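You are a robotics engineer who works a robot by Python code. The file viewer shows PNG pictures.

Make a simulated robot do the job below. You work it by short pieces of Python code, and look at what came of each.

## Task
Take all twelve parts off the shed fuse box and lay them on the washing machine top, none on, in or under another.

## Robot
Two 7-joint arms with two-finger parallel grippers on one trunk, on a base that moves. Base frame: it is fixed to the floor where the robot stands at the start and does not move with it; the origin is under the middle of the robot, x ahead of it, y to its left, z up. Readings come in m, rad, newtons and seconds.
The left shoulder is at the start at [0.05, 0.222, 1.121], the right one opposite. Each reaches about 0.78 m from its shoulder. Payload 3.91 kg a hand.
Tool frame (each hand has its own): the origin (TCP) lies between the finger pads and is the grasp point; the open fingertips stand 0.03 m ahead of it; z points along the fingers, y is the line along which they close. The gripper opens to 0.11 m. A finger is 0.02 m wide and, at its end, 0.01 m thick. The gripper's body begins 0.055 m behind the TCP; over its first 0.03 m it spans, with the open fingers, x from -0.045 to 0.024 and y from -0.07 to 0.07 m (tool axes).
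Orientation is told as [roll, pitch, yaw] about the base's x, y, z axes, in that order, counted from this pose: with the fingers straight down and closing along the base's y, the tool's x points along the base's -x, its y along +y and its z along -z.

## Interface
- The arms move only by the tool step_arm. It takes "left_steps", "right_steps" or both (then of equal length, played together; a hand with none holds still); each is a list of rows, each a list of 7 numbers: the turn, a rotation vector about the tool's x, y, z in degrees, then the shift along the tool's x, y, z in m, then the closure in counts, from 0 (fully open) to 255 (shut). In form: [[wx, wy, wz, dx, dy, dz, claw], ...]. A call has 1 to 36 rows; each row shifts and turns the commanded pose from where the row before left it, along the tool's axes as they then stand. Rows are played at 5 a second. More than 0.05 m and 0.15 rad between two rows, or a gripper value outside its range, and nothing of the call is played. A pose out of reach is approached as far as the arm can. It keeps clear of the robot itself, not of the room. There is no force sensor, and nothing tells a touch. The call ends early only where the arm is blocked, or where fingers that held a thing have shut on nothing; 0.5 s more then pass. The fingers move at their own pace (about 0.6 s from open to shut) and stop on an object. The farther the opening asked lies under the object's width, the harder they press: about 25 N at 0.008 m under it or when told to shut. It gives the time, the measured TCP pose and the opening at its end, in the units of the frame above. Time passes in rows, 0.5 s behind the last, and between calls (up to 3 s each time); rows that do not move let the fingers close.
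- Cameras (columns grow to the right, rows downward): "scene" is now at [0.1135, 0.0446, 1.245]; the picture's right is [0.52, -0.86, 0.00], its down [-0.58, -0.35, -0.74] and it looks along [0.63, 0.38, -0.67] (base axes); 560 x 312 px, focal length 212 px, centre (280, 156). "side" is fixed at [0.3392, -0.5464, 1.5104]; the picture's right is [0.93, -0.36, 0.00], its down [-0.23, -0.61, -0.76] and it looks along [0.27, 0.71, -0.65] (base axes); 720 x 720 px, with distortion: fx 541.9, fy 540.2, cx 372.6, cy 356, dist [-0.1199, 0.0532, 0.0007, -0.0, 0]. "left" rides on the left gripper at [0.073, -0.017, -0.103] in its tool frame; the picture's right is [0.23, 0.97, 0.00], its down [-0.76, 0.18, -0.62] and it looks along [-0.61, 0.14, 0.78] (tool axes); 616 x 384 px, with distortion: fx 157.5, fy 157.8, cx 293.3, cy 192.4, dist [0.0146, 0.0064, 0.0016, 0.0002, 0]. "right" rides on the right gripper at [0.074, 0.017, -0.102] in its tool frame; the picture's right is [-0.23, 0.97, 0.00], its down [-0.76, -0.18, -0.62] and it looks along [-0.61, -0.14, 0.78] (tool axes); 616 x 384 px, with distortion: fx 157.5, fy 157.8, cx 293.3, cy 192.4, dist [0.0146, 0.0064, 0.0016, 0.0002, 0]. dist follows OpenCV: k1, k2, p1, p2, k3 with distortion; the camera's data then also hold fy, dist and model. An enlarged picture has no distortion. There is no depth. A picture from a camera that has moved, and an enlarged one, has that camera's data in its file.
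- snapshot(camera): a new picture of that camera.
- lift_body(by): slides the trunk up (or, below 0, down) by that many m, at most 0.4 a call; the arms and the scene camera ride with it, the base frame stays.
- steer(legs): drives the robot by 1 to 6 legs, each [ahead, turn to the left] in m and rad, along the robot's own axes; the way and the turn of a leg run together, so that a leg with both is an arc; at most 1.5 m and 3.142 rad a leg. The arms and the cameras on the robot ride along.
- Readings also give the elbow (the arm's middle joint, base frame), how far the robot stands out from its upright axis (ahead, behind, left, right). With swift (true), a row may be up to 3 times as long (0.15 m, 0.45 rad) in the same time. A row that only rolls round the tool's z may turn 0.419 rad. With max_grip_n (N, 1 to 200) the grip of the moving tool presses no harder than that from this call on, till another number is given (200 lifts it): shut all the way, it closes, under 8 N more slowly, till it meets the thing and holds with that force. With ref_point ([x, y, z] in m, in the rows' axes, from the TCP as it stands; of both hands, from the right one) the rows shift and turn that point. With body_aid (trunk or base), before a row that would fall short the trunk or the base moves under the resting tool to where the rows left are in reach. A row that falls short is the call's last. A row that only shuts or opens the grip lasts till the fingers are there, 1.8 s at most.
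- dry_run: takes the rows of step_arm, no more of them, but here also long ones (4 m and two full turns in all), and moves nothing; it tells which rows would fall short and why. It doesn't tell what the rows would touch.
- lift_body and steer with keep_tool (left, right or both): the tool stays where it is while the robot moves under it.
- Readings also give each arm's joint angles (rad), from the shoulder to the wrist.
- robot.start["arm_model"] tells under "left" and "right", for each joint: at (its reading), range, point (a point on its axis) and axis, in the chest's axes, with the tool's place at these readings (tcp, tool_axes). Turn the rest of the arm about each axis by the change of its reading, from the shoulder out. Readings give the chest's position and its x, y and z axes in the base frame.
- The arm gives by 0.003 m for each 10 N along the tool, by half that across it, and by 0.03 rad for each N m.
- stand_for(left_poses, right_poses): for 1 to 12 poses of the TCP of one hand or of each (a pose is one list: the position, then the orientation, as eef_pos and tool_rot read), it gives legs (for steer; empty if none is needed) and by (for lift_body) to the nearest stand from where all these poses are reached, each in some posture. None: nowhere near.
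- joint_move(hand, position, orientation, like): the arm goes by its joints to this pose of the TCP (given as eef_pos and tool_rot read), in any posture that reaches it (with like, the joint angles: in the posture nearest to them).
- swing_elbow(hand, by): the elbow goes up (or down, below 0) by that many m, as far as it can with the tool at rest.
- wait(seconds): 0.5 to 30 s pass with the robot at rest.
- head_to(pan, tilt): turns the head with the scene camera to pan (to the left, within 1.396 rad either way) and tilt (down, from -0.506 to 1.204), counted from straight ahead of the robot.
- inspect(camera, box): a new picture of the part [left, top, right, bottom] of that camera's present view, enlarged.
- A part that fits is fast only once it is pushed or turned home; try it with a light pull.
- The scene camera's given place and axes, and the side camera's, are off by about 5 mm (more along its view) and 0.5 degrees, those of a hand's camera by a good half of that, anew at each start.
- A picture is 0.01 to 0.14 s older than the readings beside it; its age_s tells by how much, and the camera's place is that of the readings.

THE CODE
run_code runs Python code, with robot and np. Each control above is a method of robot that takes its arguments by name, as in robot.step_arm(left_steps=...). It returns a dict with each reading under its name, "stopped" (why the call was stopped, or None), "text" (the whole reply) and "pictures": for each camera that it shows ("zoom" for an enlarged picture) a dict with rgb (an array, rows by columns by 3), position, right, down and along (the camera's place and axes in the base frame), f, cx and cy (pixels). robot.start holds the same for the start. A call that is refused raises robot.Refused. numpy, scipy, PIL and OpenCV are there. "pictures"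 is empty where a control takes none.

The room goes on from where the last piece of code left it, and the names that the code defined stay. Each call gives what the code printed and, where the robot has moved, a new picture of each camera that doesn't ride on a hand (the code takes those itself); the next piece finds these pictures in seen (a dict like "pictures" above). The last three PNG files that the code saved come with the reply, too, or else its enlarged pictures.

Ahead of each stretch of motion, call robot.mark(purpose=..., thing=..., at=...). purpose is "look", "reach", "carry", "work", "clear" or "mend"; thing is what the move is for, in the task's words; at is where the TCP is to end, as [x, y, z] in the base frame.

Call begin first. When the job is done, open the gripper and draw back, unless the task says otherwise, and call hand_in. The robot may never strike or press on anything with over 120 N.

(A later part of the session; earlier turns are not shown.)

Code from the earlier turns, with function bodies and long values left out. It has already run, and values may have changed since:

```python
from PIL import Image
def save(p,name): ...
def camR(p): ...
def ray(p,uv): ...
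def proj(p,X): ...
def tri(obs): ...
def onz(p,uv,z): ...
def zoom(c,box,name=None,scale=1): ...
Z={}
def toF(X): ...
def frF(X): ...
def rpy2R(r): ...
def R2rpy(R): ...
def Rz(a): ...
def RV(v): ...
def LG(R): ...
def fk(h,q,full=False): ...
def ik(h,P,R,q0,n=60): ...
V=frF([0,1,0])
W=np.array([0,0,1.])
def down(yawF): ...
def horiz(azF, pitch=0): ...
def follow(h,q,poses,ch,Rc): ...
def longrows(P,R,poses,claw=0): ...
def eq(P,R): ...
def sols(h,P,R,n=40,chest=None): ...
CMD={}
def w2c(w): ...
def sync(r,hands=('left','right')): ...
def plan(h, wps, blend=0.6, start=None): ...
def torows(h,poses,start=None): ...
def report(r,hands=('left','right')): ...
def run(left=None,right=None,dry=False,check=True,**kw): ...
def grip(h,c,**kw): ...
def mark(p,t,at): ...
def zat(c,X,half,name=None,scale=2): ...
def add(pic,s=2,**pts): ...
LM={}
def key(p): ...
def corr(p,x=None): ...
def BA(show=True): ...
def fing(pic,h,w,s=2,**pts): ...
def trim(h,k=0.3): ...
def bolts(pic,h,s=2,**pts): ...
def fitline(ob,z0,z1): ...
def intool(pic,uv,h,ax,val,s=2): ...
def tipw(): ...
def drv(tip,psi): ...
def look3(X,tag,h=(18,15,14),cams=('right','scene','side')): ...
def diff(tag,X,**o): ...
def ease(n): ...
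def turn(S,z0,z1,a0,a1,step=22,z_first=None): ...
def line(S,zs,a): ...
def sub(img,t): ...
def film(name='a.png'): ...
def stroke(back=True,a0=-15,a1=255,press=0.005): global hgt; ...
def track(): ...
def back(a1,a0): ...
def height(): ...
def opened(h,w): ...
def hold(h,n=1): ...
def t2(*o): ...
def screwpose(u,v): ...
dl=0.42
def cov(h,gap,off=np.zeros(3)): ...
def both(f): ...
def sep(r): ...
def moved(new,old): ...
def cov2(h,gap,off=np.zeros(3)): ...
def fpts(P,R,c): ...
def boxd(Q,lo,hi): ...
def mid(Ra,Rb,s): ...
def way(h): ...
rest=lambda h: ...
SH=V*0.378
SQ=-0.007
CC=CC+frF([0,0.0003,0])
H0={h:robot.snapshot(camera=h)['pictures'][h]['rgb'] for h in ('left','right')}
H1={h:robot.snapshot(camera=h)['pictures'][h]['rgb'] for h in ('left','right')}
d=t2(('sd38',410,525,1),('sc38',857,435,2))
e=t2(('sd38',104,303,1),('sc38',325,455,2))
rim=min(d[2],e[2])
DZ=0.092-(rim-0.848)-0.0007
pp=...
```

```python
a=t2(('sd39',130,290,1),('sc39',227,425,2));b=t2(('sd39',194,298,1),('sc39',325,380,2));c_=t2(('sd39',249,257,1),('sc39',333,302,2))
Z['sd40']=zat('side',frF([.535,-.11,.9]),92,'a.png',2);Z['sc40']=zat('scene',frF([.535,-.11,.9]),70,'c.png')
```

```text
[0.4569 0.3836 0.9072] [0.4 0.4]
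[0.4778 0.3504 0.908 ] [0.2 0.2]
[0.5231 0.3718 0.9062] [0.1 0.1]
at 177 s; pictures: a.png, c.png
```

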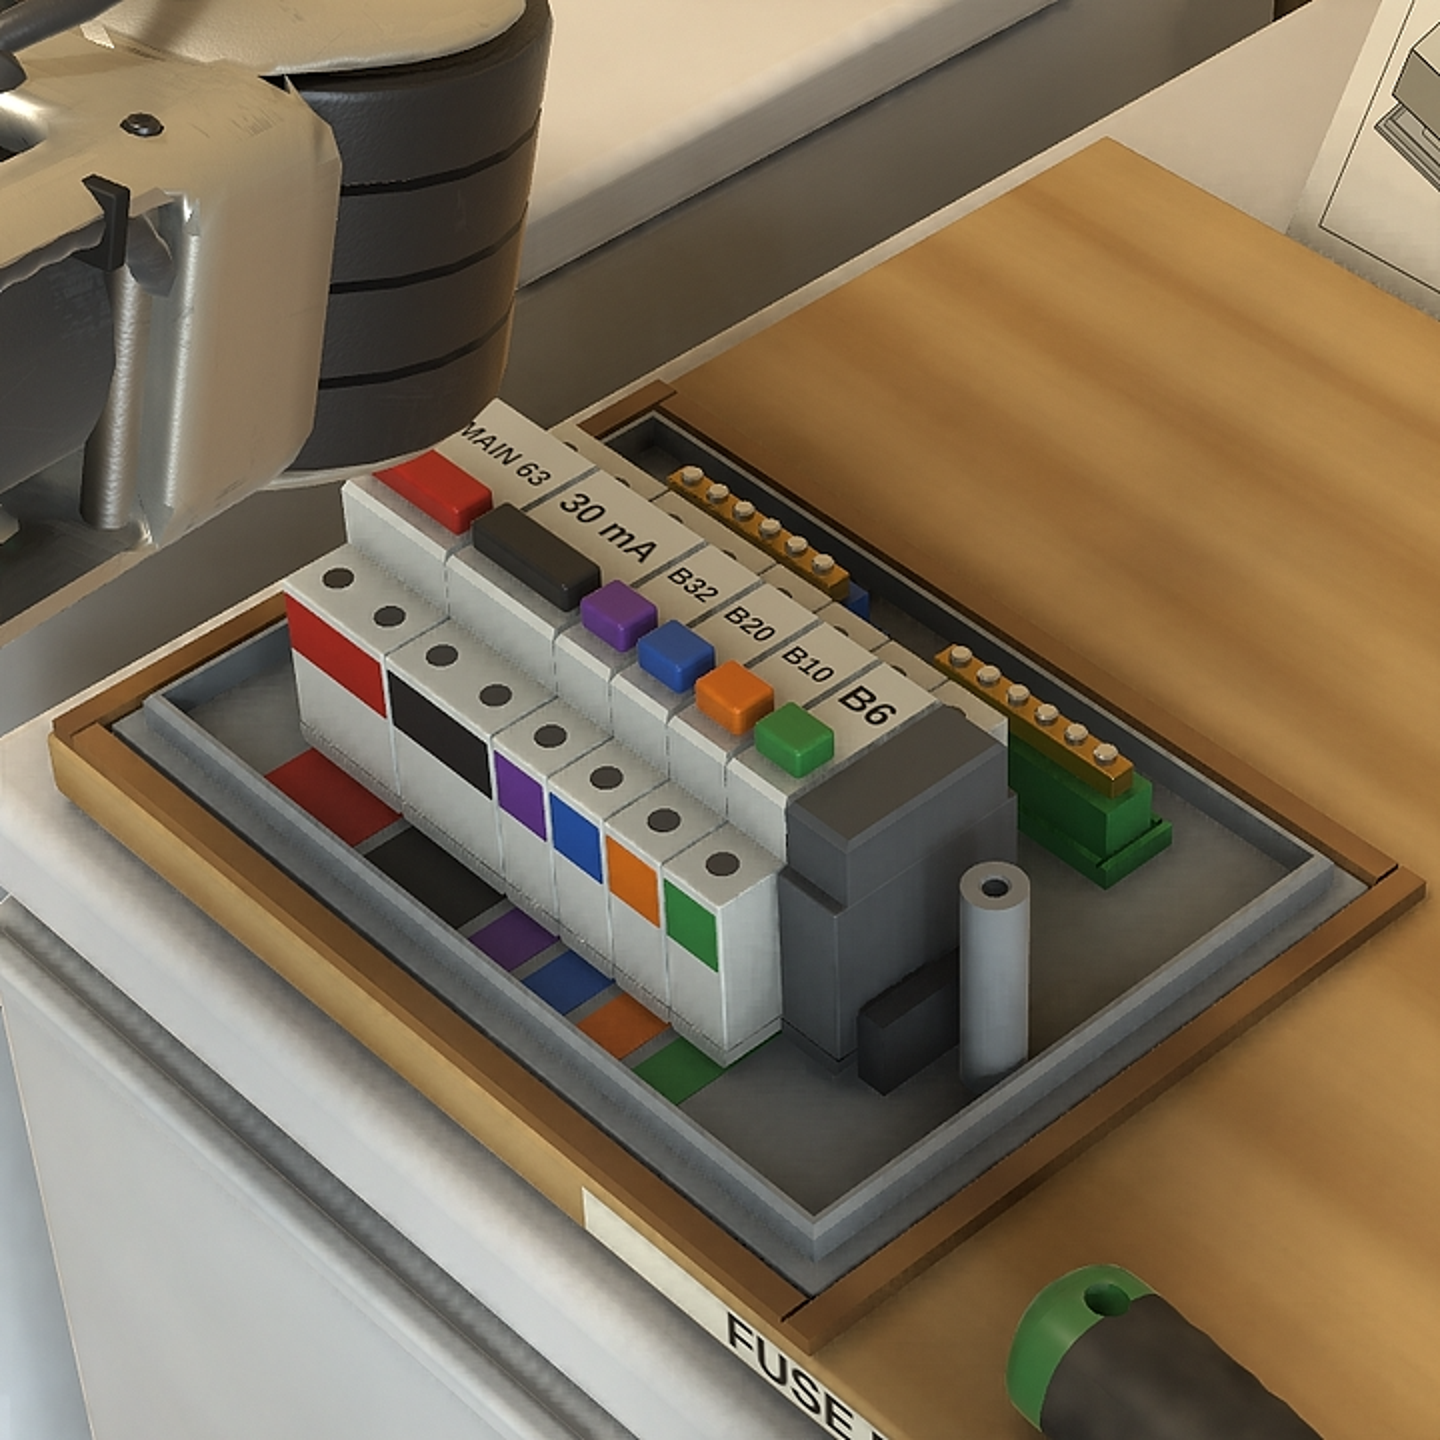

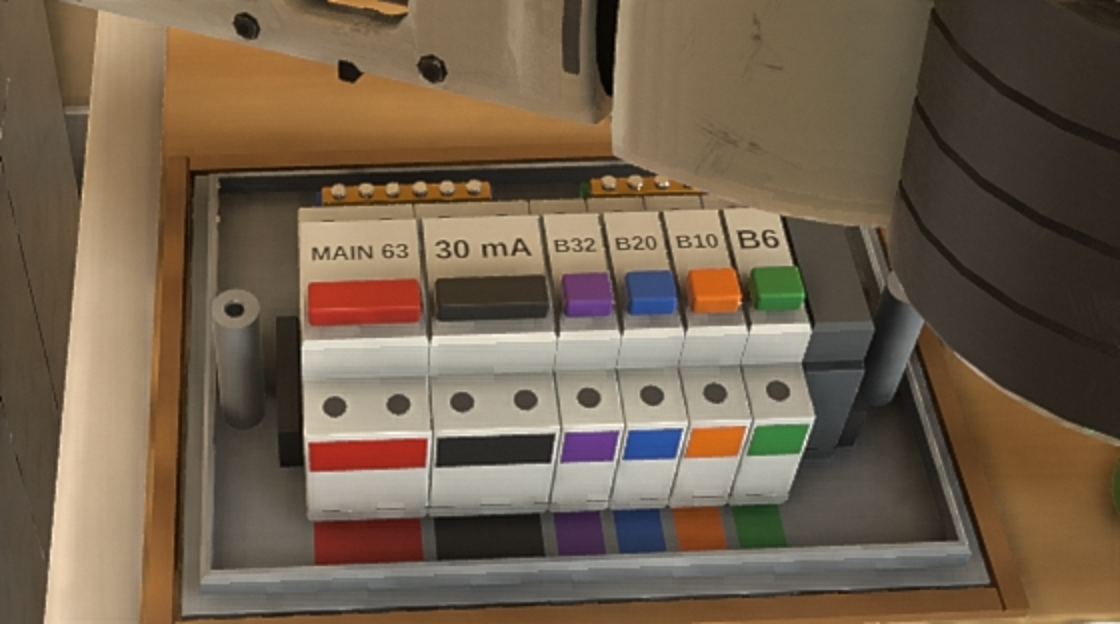

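```python
for n,o in dict(noseFL=((341,486),(302,344)),shFL=((284,590),(307,443)),botFL=((303,742),(312,520)),dot1=((338,578),(334,405)),dot8=((722,863),(777,391)),shFR=((724,908),(816,421)),botFR=((728,1066),(787,503)),blankFR=((846,852),(873,330)),blankSh=((836,915),(864,370)),b1=((693,472),(338,189)),b6=((823,562),(475,185)),g1=((960,653),(609,182)),rimFL=((146,700),(202,579)),rimFR=((814,1232),(967,549)),floor=((264,779),(314,565))).items():
    print(n,end=' ');LM['m_'+n]=t2(('sd40',*o[0],2),('sc40',*o[1],2))
pc=corr(Z['sd40'])
print('g6',toF(onz(pc,(1106/2,752/2),LM['m_g1'][2])),'post',toF(onz(pc,(995/2,886/2),0.923)))
RH=horiz(80,22)
def press(u,v,z,R=None):
    R=RH if R is None else R
    return dict(P=frF([u,v,z])-R@np.array([-0.01,0,0.03]),R=R)
```

```text
noseFL [ 0.4996 -0.0279  0.935 ] [0.6 0.6]
shFL [ 0.4805 -0.0285  0.916 ] [0.2 0.2]
botFL [ 0.4803 -0.0291  0.8722] [0.4 0.4]
dot1 [ 0.4901 -0.0364  0.9191] [0.3 0.3]
dot8 [ 0.4906 -0.1624  0.919 ] [0.1 0.1]
shFR [ 0.482  -0.1718  0.9178] [0.9 0.9]
botFR [ 0.4814 -0.1717  0.873 ] [0.5 0.5]
blankFR [ 0.5003 -0.1891  0.9338] [0.2 0.2]
blankSh [ 0.4972 -0.1891  0.9185] [0.2 0.2]
b1 [ 0.5885 -0.0401  0.8964] [0. 0.]
b6 [ 0.5882 -0.0858  0.8966] [0.2 0.2]
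g1 [ 0.5882 -0.1306  0.8967] [0.1 0.1]
rimFL [0.4605 0.0028 0.8766] [0.3 0.3]
rimFR [ 0.4621 -0.2198  0.8766] [0. 0.]
floor [ 0.4683 -0.0294  0.8683] [0. 0.]
g6 [ 0.5884 -0.176   0.8967] post [ 0.5229 -0.2085  0.923 ]
at 177 s; pictures: none, as the robot has not moved
```

```python
def hpts(h,P,R,c):
    cy=-0.017 if h=='left' else 0.017
    E=[P+R@(np.array([0.08,cy,-0.112])+0.02*np.array([x,y,z])) for x in(-1,1) for y in(-1,1) for z in(-1,1)]
    E+=[P+R@[0.045*np.cos(a),0.045*np.sin(a),z] for a in np.arange(8)*np.pi/4 for z in(-.13,-.19)]
    return np.vstack([fpts(P,R,c),E])
MODS=([.48,-.215,.86],[.6,-.0,.944]);COVER=([.456,.152,.84],[.619,.386,.908])
def clear(pl,pr):
    for i in range(max(len(pl),len(pr))):
        A=hpts('left',*pl[min(i,len(pl)-1)]);B=hpts('right',*pr[min(i,len(pr)-1)])
        print(i,np.array([boxd(A,*MODS),boxd(A,*COVER),boxd(B,*MODS),boxd(B,*COVER),np.linalg.norm(A[:,None]-B[None],axis=2).min()]).round(3))
RM=down(90+dl)
def mod(v,z=0.952): return frF([0.5222-(v+0.028)*0.0073,v,z])
def rel(h): return [dict(cov2(h,SQ,W*(DZ-0.0012)+SH),v=0.02),dict(cov2(h,0.007,W*(DZ-0.0012)+SH),v=0.03),dict(cov2(h,0.012,W*(DZ+0.04)+SH),v=0.12)]
pl=plan('left',rel('left')+[dict(P=mod(0.06,1.02),R=mid(cov2('left',0)['R'],RM,0.8),c=w2c(0.062)),dict(P=mod(-0.0454,1.02),R=RM,v=0.15),dict(P=mod(-0.0454,0.975),v=0.1)],blend=0.5)
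pr=plan('right',rel('right')+[dict(P=frF([.535,.09,1.02]),R=mid(cov2('right',0)['R'],RH,0.2)),dict(press(.523,-.1795,0.985),c=255.),dict(press(.523,-.1795,0.943),v=0.08)],blend=0.5)
clear(pl,pr);run(left=pl,right=pr,dry=True)
```

```text
0 [0.314 0.    0.075 0.    0.088]
1 [0.317 0.    0.073 0.    0.094]
2 [0.322 0.001 0.069 0.    0.104]
3 [0.327 0.006 0.07  0.004 0.114]
4 [0.327 0.011 0.072 0.011 0.119]
5 [0.314 0.019 0.069 0.033 0.116]
6 [0.286 0.027 0.063 0.058 0.108]
7 [0.252 0.033 0.062 0.084 0.104]
8 [0.22  0.039 0.062 0.106 0.103]
9 [0.189 0.045 0.05  0.122 0.102]
10 [0.159 0.051 0.035 0.139 0.102]
11 [0.13  0.058 0.032 0.16  0.103]
12 [0.103 0.064 0.033 0.184 0.105]
13 [0.08  0.079 0.035 0.208 0.096]
14 [0.061 0.104 0.036 0.233 0.097]
15 [0.05  0.132 0.038 0.259 0.093]
16 [0.045 0.16  0.04  0.284 0.091]
17 [0.043 0.184 0.04  0.309 0.097]
18 [0.033 0.196 0.036 0.326 0.099]
19 [0.017 0.194 0.025 0.331 0.098]
20 [0.005 0.192 0.011 0.329 0.1  ]
21 [0.001 0.191 0.002 0.327 0.104]
22 [0.001 0.191 0.    0.327 0.106]
23 rows: every row is in reach
at 177 s; pictures: scene, side
```

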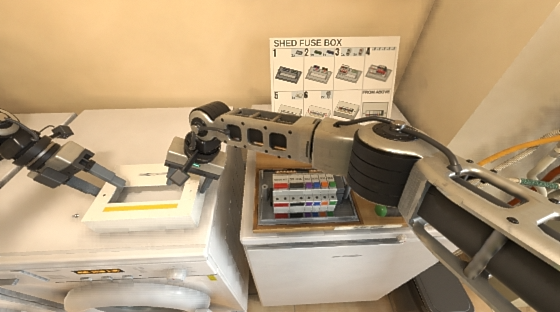

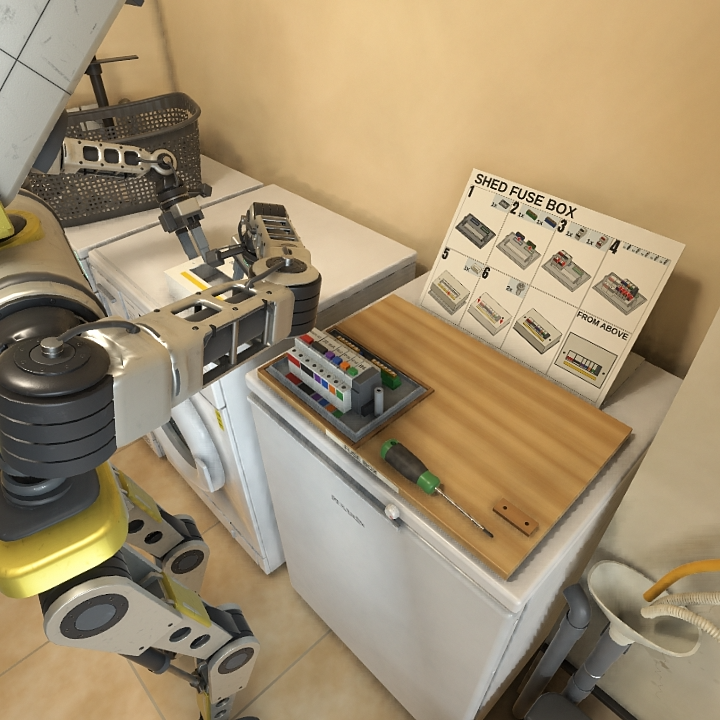

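```python
def rel(h): return [dict(cov2(h,SQ,W*(DZ-0.0012)+SH),v=0.02),dict(cov2(h,0.008,W*(DZ-0.0012)+SH),v=0.025),dict(cov2(h,0.013,W*(DZ+0.04)+SH),v=0.12)]
pl=plan('left',rel('left')+[dict(P=mod(0.06,1.02),R=mid(cov2('left',0)['R'],RM,0.8),c=w2c(0.062)),dict(P=mod(-0.0454,1.02),R=RM,v=0.15),dict(P=mod(-0.0454,0.972),v=0.1)],blend=0.5)
pr=plan('right',rel('right')+[dict(P=frF([.535,.09,1.02]),R=mid(cov2('right',0)['R'],RH,0.2)),dict(press(.527,-.181,0.985),c=w2c(0.003)),dict(press(.527,-.181,0.942),v=0.08)],blend=0.5)
mark('reach','main switch',mod(-0.0454))
run(left=pl,right=pr)
Z['l41']=zat('left',mod(-0.0454,.93),130,'a.png');Z['r41']=zat('right',mod(-0.17,.935),70,'b.png');Z['sc41']=zat('scene',frF([.535,-.11,.92]),80,'c.png')
```

```text
t 182.0 stopped None chest [0.1082, 0.0134, 1.2119]
left F [ 0.5238 -0.0455  0.9726] err mm [ 1.5 -0.1  0.6] rot err [-0.002  0.002 -0.001] w 0.0614 q [1.642, 0.384, -1.817, 1.738, -1.539, 1.34, -0.07] elb [0.48 0.23 1.23]
right F [ 0.5231 -0.2042  0.9612] err mm [ 0.2  0.5 -1.3] rot err [ 0.002 -0.001 -0.002] w 0.0024 q [0.852, 0.92, -1.175, 1.637, -0.792, 0.866, -1.464] elb [ 0.24 -0.5   1.09]
at 182 s; pictures: scene, side, a.png, b.png, c.png
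```

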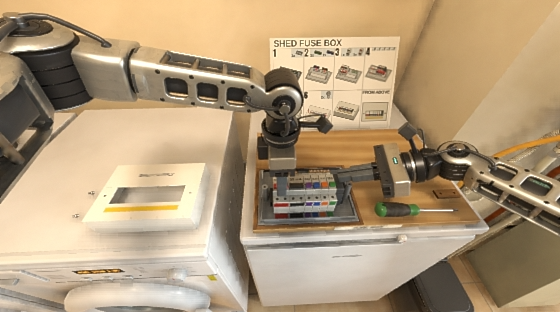

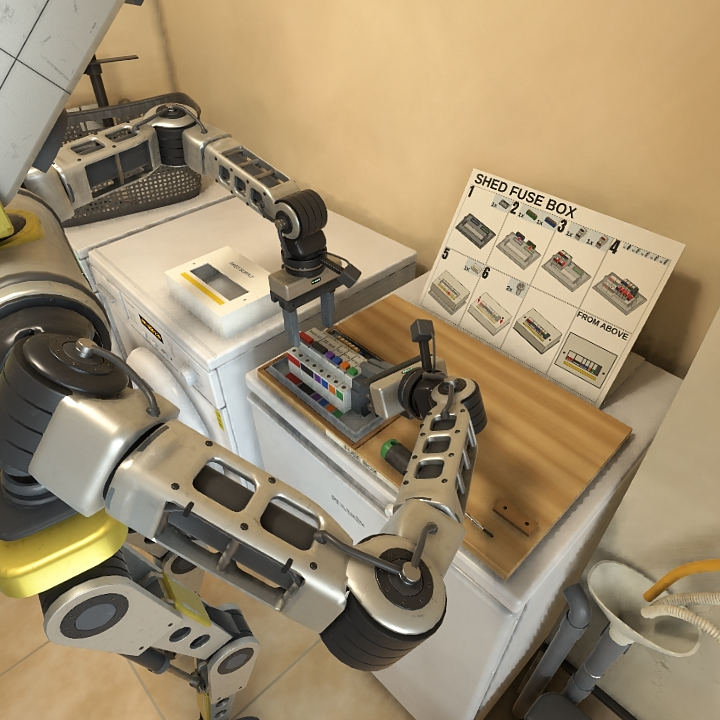

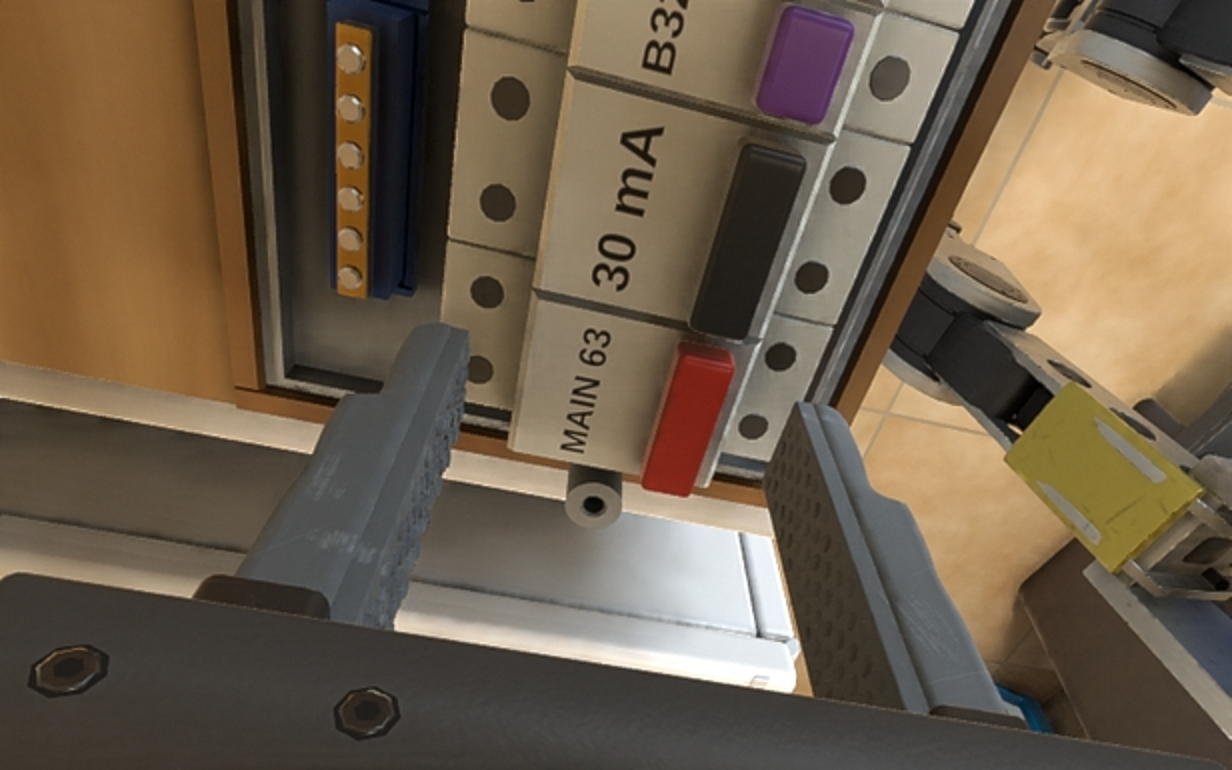

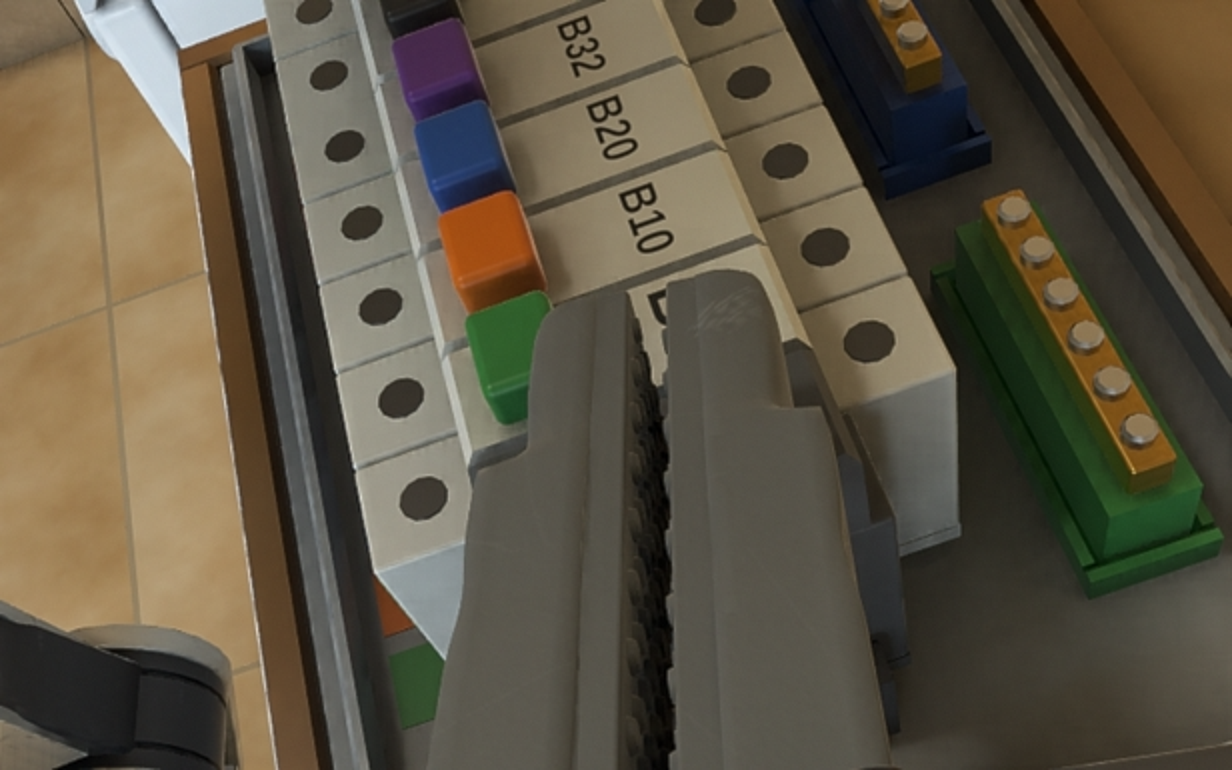

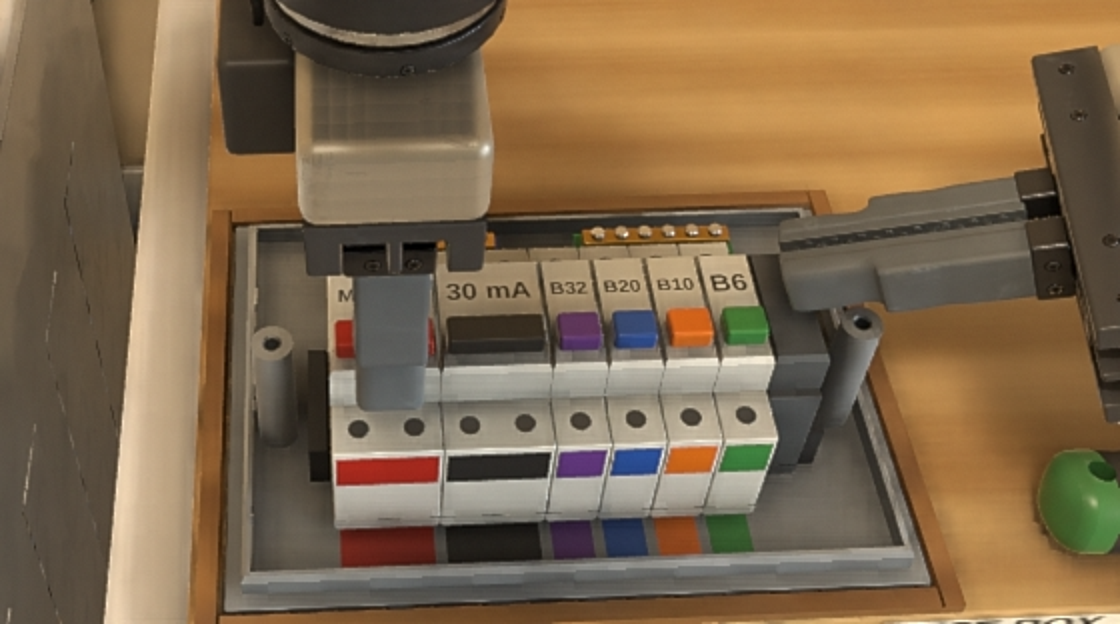

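```python
for h in ('left','right'): trim(h,0.7)
pl=plan('left',[dict(P=mod(-0.0454),R=RM,v=0.05,c=w2c(0.056))],blend=0.4)
pr=plan('right',[dict(press(.527,-.180,0.931),v=0.03)],blend=0.4)
run(left=pl,right=pr)
grip('left',255)
CB=frF([.535,-.11,.92])
Z['sc42']=zat('scene',CB,80)
mark('work','main switch',mod(-0.0454,0.965))
run(left=plan('left',[dict(P=mod(-0.0454,0.957),v=0.015)],blend=0.4))
Z['sc43']=zat('scene',CB,80,'c.png')
def mv(new,old,pts,hw=14):
    out={}
    for nm,(x,y) in pts.items():
        x//=2;y//=2;x0=max(x-45,0);y0=max(y-60,0)
        q,mx=sub(Z[new]['rgb'][y0:y+60,x0:x+45],np.ascontiguousarray(Z[old]['rgb'][y-hw:y+hw,x-hw:x+hw]));out[nm]=q+[x0,y0]-[x-hw,y-hw];print(nm,out[nm].round(1),round(mx,2),end='; ')
    print();return out
_=mv('sc43','sc42',dict(main=(362,470),rcd=(498,440),b6=(745,440),rimL=(250,578),rimR=(910,550),drv=(1092,468)))
```

```text
t 183.3 stopped None chest [0.1069, 0.0144, 1.2122]
left F [ 0.5208 -0.0455  0.9521] err mm [-1.5 -0.1  0.1] rot err [-0.003 -0.001 -0.001] w 0.0563 q [1.606, 0.377, -1.843, 1.735, -1.581, 1.307, -0.058] elb [0.48 0.23 1.22]
right F [ 0.5229 -0.2034  0.9575] err mm [0.1 0.3 6. ] rot err [ 0.012 -0.008 -0.003] w 0.0024 q [0.836, 0.908, -1.168, 1.621, -0.784, 0.866, -1.491] elb [ 0.23 -0.5   1.08]
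t 184.3 stopped None chest [0.1071, 0.0144, 1.2122]
left F [ 0.5212 -0.0454  0.9521] err mm [-1.1  0.   0.1] rot err [-0.002 -0.004 -0.001] w 0.0448 q [1.607, 0.379, -1.843, 1.737, -1.585, 1.307, -0.056] elb [0.48 0.23 1.22]
t 185.4 stopped None chest [0.107, 0.0144, 1.2122]
left F [ 0.5209 -0.0457  0.9575] err mm [-1.4 -0.3  0.5] rot err [-0.005 -0.005 -0.002] w 0.0448 q [1.614, 0.38, -1.838, 1.74, -1.578, 1.314, -0.058] elb [0.48 0.23 1.22]
main [-0.6 -3.5] 0.95; rcd [-0.3 -0. ] 1.0; b6 [-0.2 -0.1] 0.98; rimL [-0.3 -0. ] 0.97; rimR [-0.2  0.2] 0.98; drv [0. 0.] 0.99;
at 185 s; pictures: scene, side, c.png
```

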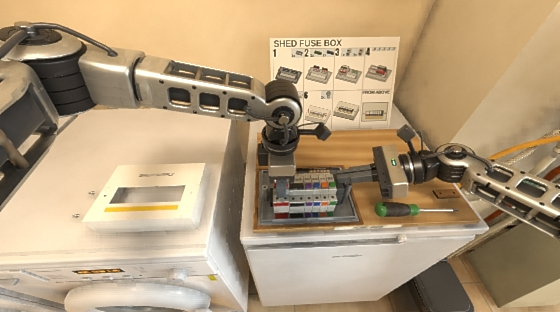

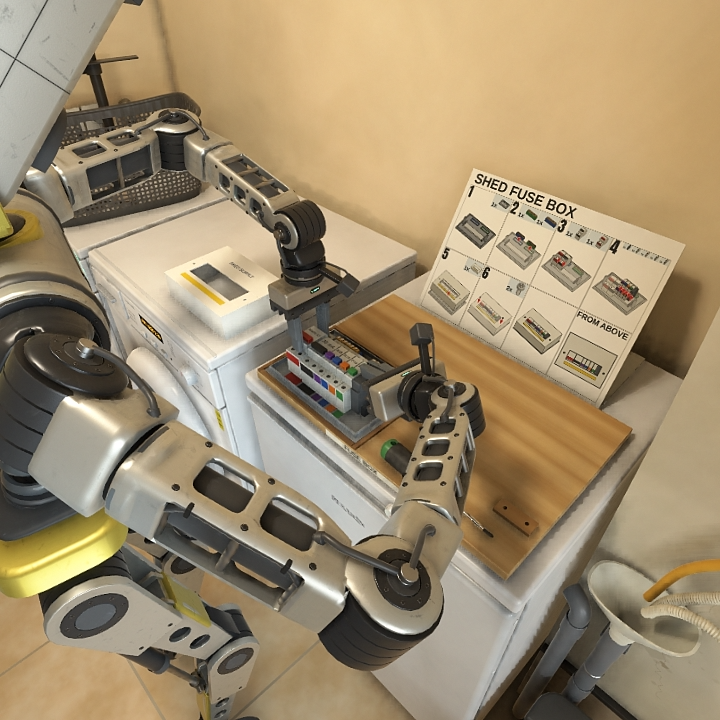

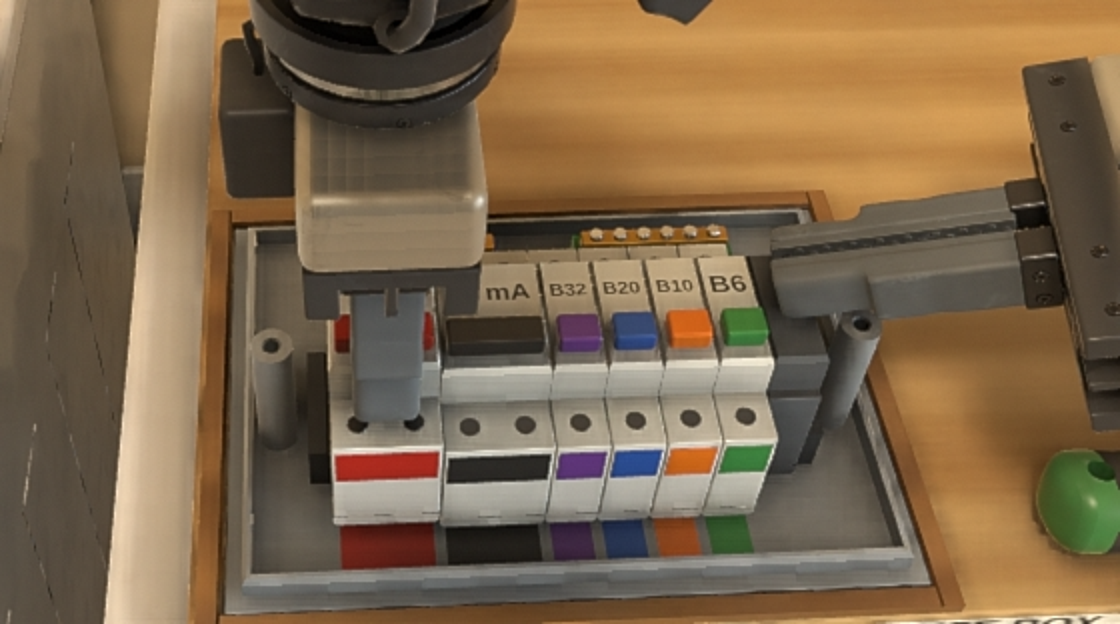

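```python
ZP=0.9292;UR=0.682
def carry(name,v,vp,zp=ZP,dv=0.0008,R=None):
    R=RM if R is None else R
    T=frF([UR,vp,zp]);mark('carry',name,T)
    P=CMD['left'][0].copy();up=lambda z,d:np.array([P[0],P[1],z])+V*d
    return run(left=plan('left',[dict(P=up(0.968,dv*0.5),v=0.05),dict(P=up(1.03,dv),v=0.13),dict(P=frF([UR-0.01,vp-0.03,1.015]),R=R,v=0.235),dict(P=T+W*0.06,v=0.2),dict(P=T+W*0.008,v=0.12),dict(P=T,v=0.025)],blend=0.5))
trim('left',0.4)
r=carry('main switch',-0.0454,0.43)
X=frF([UR,.43,.88]);Z['sd44']=zat('side',X,35,'a.png',1);Z['l44']=zat('left',X,130,'b.png')
```

```text
t 190.0 stopped None chest [0.107, 0.0146, 1.211]
left F [0.6799 0.43   0.93  ] err mm [-2.1  0.   0.8] rot err [ 0.002 -0.004 -0.001] w 0.0448 q [1.47, 0.979, -1.787, 0.768, -1.393, 1.318, -1.639] elb [0.4  0.39 1.19]
at 190 s; pictures: scene, side, a.png, b.png
```

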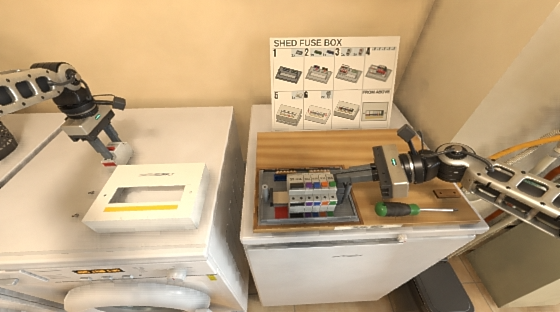

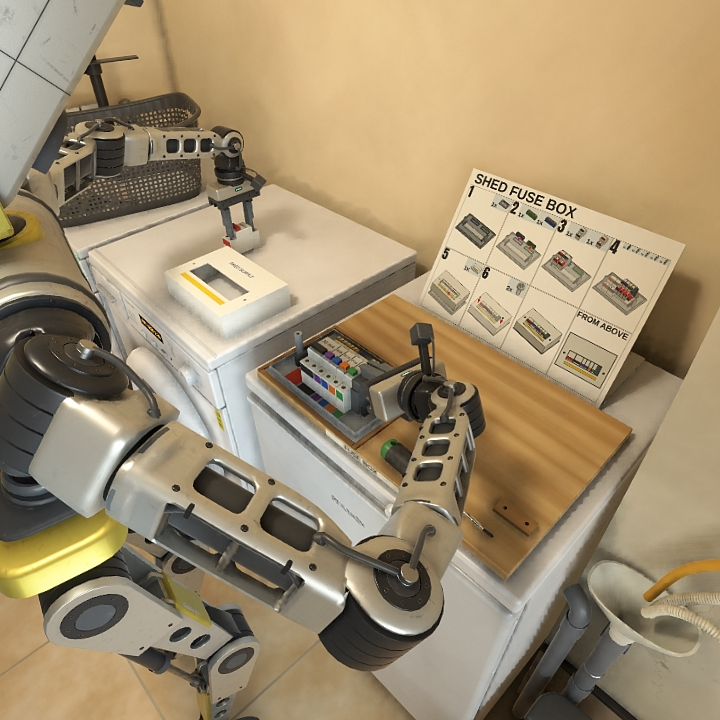

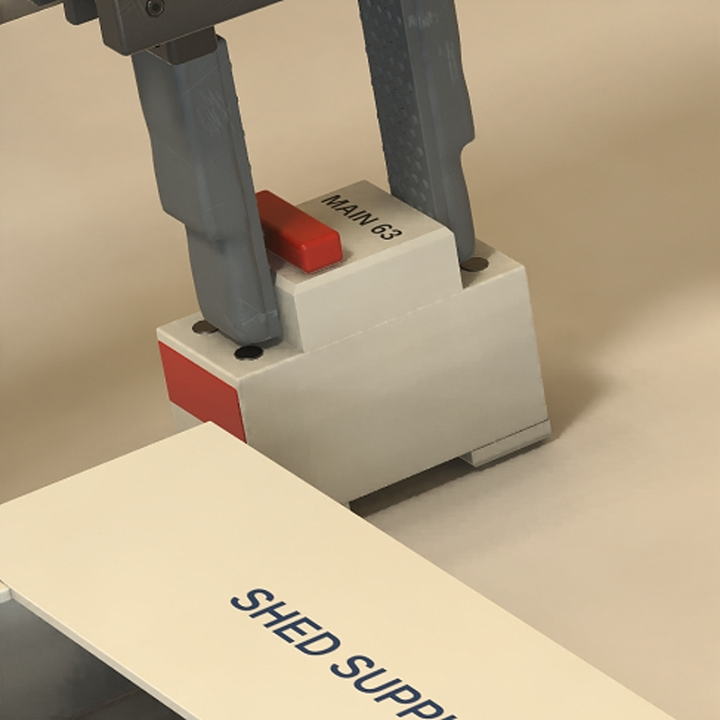

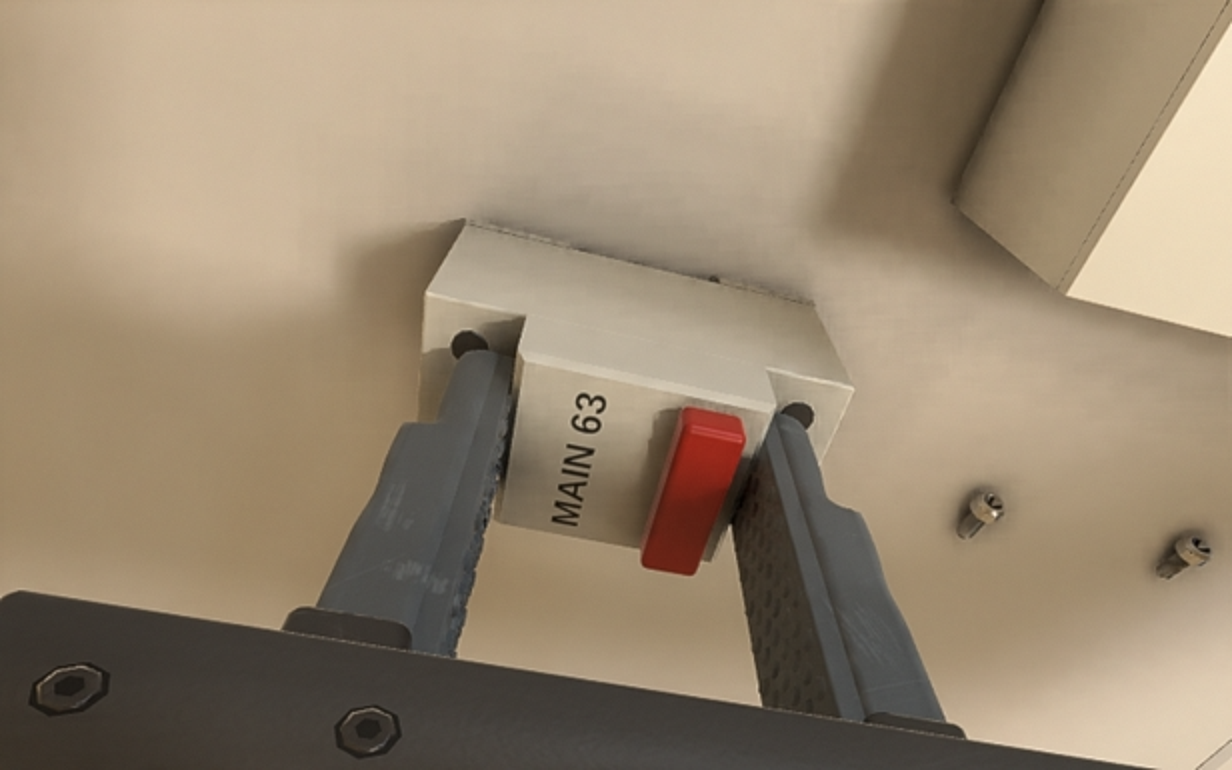

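```python
def letgo(name,w=0.06):
    P=CMD['left'][0];X=P-W*0.05
    a=zat('side',X,35);mark('clear',name,P+W*0.04);grip('left',w2c(w));b=zat('side',X,35,'a.png',1)
    u,v=proj(corr(a),P-W*0.017+V*0.002).astype(int)
    q,mx=sub(b['rgb'],np.ascontiguousarray(a['rgb'][v-15:v+45,u-30:u+30]));print('settled px',(q-[u-30,v-15]).round(1),round(mx,2),'(3.7 px a mm)')
def goto(name,v,R=None,zh=0.972,right=None):
    R=RM if R is None else R
    P=CMD['left'][0].copy();mark('reach',name,mod(v))
    return run(left=plan('left',[dict(P=P+W*0.04,v=0.12),dict(P=mod(v+0.03,1.005),R=R,v=0.235),dict(P=mod(v,0.99),v=0.15),dict(P=mod(v,zh),v=0.08)],blend=0.5),right=right)
letgo('main switch');trim('left',0.6)
goto('30 mA breaker',-0.0805)
Z['l45']=zat('left',mod(-0.0805,.93),130,'b.png');Z['sc45']=zat('scene',CB,80,'c.png')
```

```text
t 191.2 stopped None chest [0.1069, 0.0144, 1.211]
left F [0.6813 0.4304 0.9302] err mm [-0.7  0.4  1. ] rot err [ 0.002 -0.004 -0.001] w 0.0599 q [1.468, 0.974, -1.787, 0.761, -1.391, 1.318, -1.642] elb [0.4  0.39 1.19]
settled px [1.9 4.9] 0.99 (3.7 px a mm)
t 195.1 stopped None chest [0.1071, 0.0145, 1.2095]
left F [ 0.5217 -0.0812  0.9717] err mm [-0.9 -0.7 -0.3] rot err [ 0.002 -0.004 -0.001] w 0.0599 q [1.628, 0.267, -1.798, 1.639, -1.531, 1.358, -0.051] elb [0.48 0.19 1.22]
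at 195 s; pictures: scene, side, a.png, b.png, c.png
```

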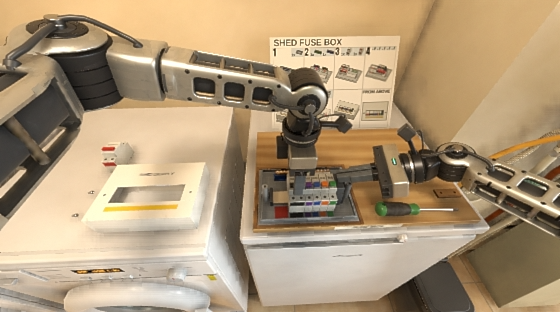

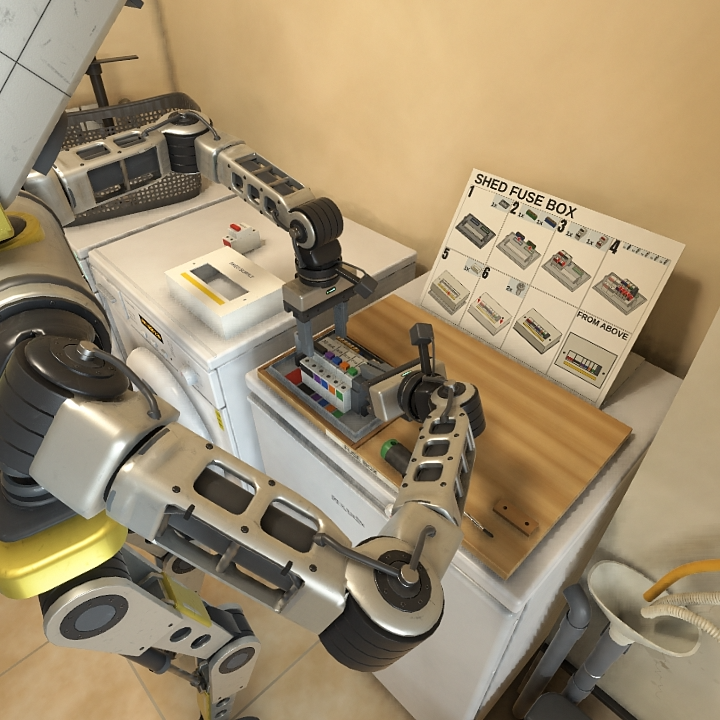

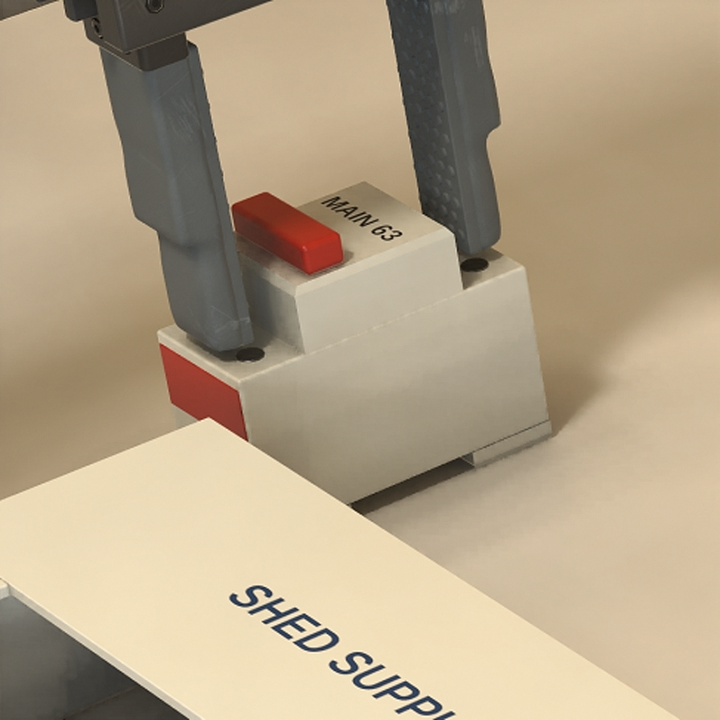

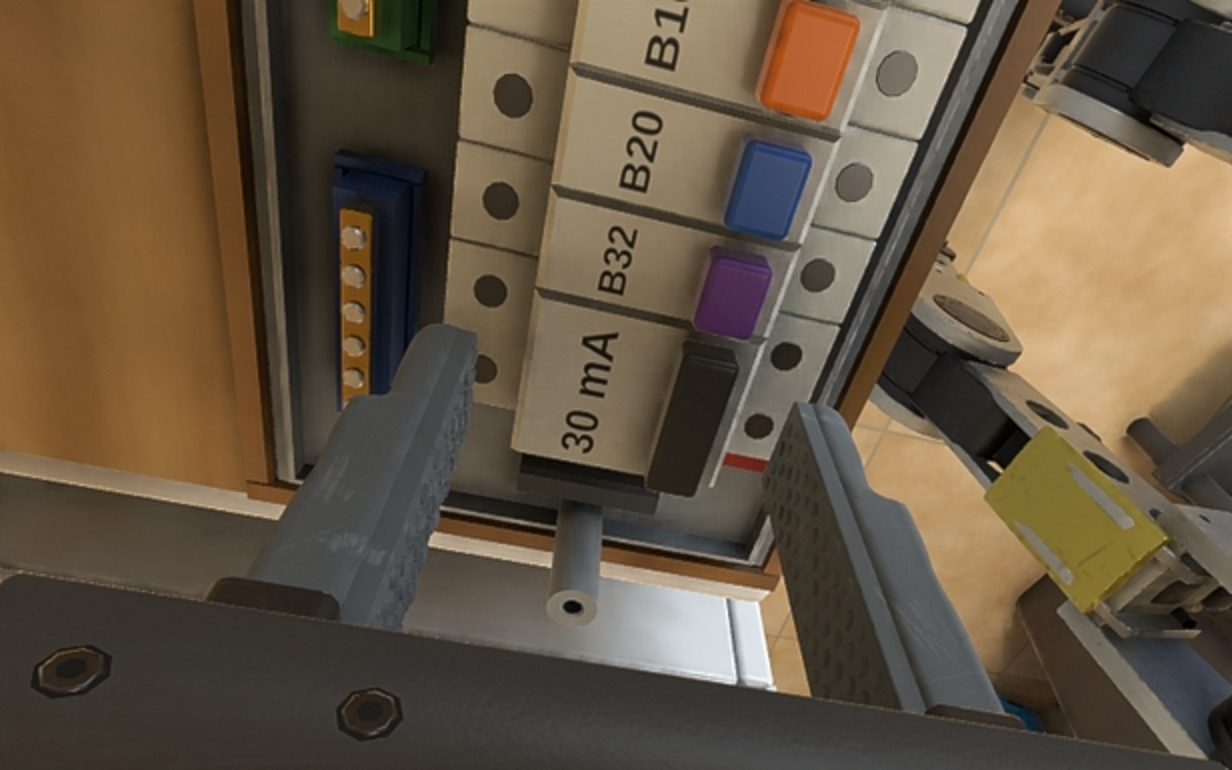

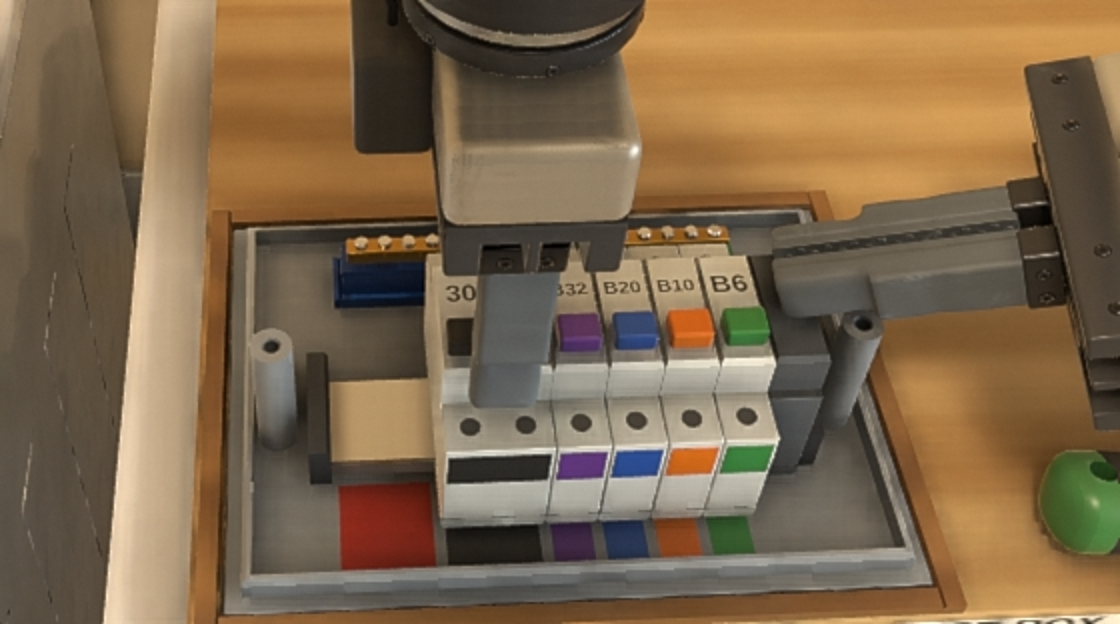

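```python
def take(name,v,R=None):
    R=RM if R is None else R
    trim('left',0.6)
    p=plan('left',[dict(P=mod(v),R=R,v=0.05,c=w2c(0.055))],blend=0.4)
    r=run(left=p+[p[-1],(*p[-1][:2],255.)]);assert 0.042<r['left_width']<0.047
take('30 mA breaker',-0.0805)
X=mod(-0.0805,.91);Z['sd46']=zat('side',X,30,'a.png',1)
mark('work','30 mA breaker',mod(-0.0805,0.96))
run(left=plan('left',[dict(P=mod(-0.0805,0.9545),v=0.015)],blend=0.2))
Z['sd47']=zat('side',X,30,'b.png',1)
def mv2(new,old,pts,hw=22):
    out={}
    for nm,X in pts.items():
        p=corr(Z[old]);x,y=proj(p,X).astype(int);g=(proj(p,X+W*.005)-proj(p,X))/5;x0=max(x-60,0);y0=max(y-110,0)
        q,mx=sub(Z[new]['rgb'][y0:y+60,x0:x+60],np.ascontiguousarray(Z[old]['rgb'][y-hw:y+hw,x-hw:x+hw]));d=q+[x0,y0]-[x-hw,y-hw];out[nm]=d@g/(g@g);print(nm,'rose mm %.1f'%out[nm],round(mx,2),end='; ')
    print();return out
_=mv2('sd47','sd46',dict(rcd=frF([.481,-.07,.905]),b32=frF([.481,-.116,.905]),floor=frF([.469,-.1,.8683])))
```

```text
t 197.1 stopped None chest [0.107, 0.0144, 1.2095]
left F [ 0.5218 -0.0802  0.9525] err mm [-0.8  0.3  0.5] rot err [-0.001  0.009 -0.001] w 0.0446 q [1.592, 0.265, -1.817, 1.623, -1.557, 1.328, -0.061] elb [0.49 0.2  1.21]
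t 197.7 stopped None chest [0.1072, 0.0144, 1.2094]
left F [ 0.5218 -0.0802  0.9525] err mm [-0.8  0.3 -2. ] rot err [-0.001  0.009 -0.001] w 0.0446 q [1.592, 0.265, -1.817, 1.625, -1.557, 1.328, -0.059] elb [0.49 0.2  1.21]
rcd rose mm 0.0 1.0; b32 rose mm 0.0 1.0; Traceback (most recent call last):
  File "code74", line 17, in <module>
    _=mv2('sd47','sd46',dict(rcd=frF([.481,-.07,.905]),b32=frF([.481,-.116,.905]),floor=frF([.469,-.1,.8683])))
  File "code74", line 15, in mv2
    q,mx=sub(Z[new]['rgb'][y0:y+60,x0:x+60],np.ascontiguousarray(Z[old]['rgb'][y-hw:y+hw,x-hw:x+hw]));d=q+[x0,y0]-[x-hw,y-hw];out[nm]=d@g/(g@g);print(nm,'rose mm %.1f'%out[nm],round(mx,2),end='; ')
         ~~~^^^^^^^^^^^^^^^^^^^^^^^^^^^^^^^^^^^^^^^^^^^^^^^^^^^^^^^^^^^^^^^^^^^^^^^^^^^^^^^^^^^^^^^^^
  File "code30", line 4, in sub
    m=cv2.matchTemplate(img,t,cv2.TM_CCOEFF_NORMED);_,mx,_,(x,y)=cv2.minMaxLoc(m)
cv2.error: OpenCV(4.12.0) /io/opencv/modules/imgproc/src/templmatch.cpp:587: error: (-215:Assertion failed) corr.rows <= img.rows + templ.rows - 1 && corr.cols <= img.cols + templ.cols - 1 in function 'crossCorr'
at 198 s; pictures: scene, side, a.png, b.png
```

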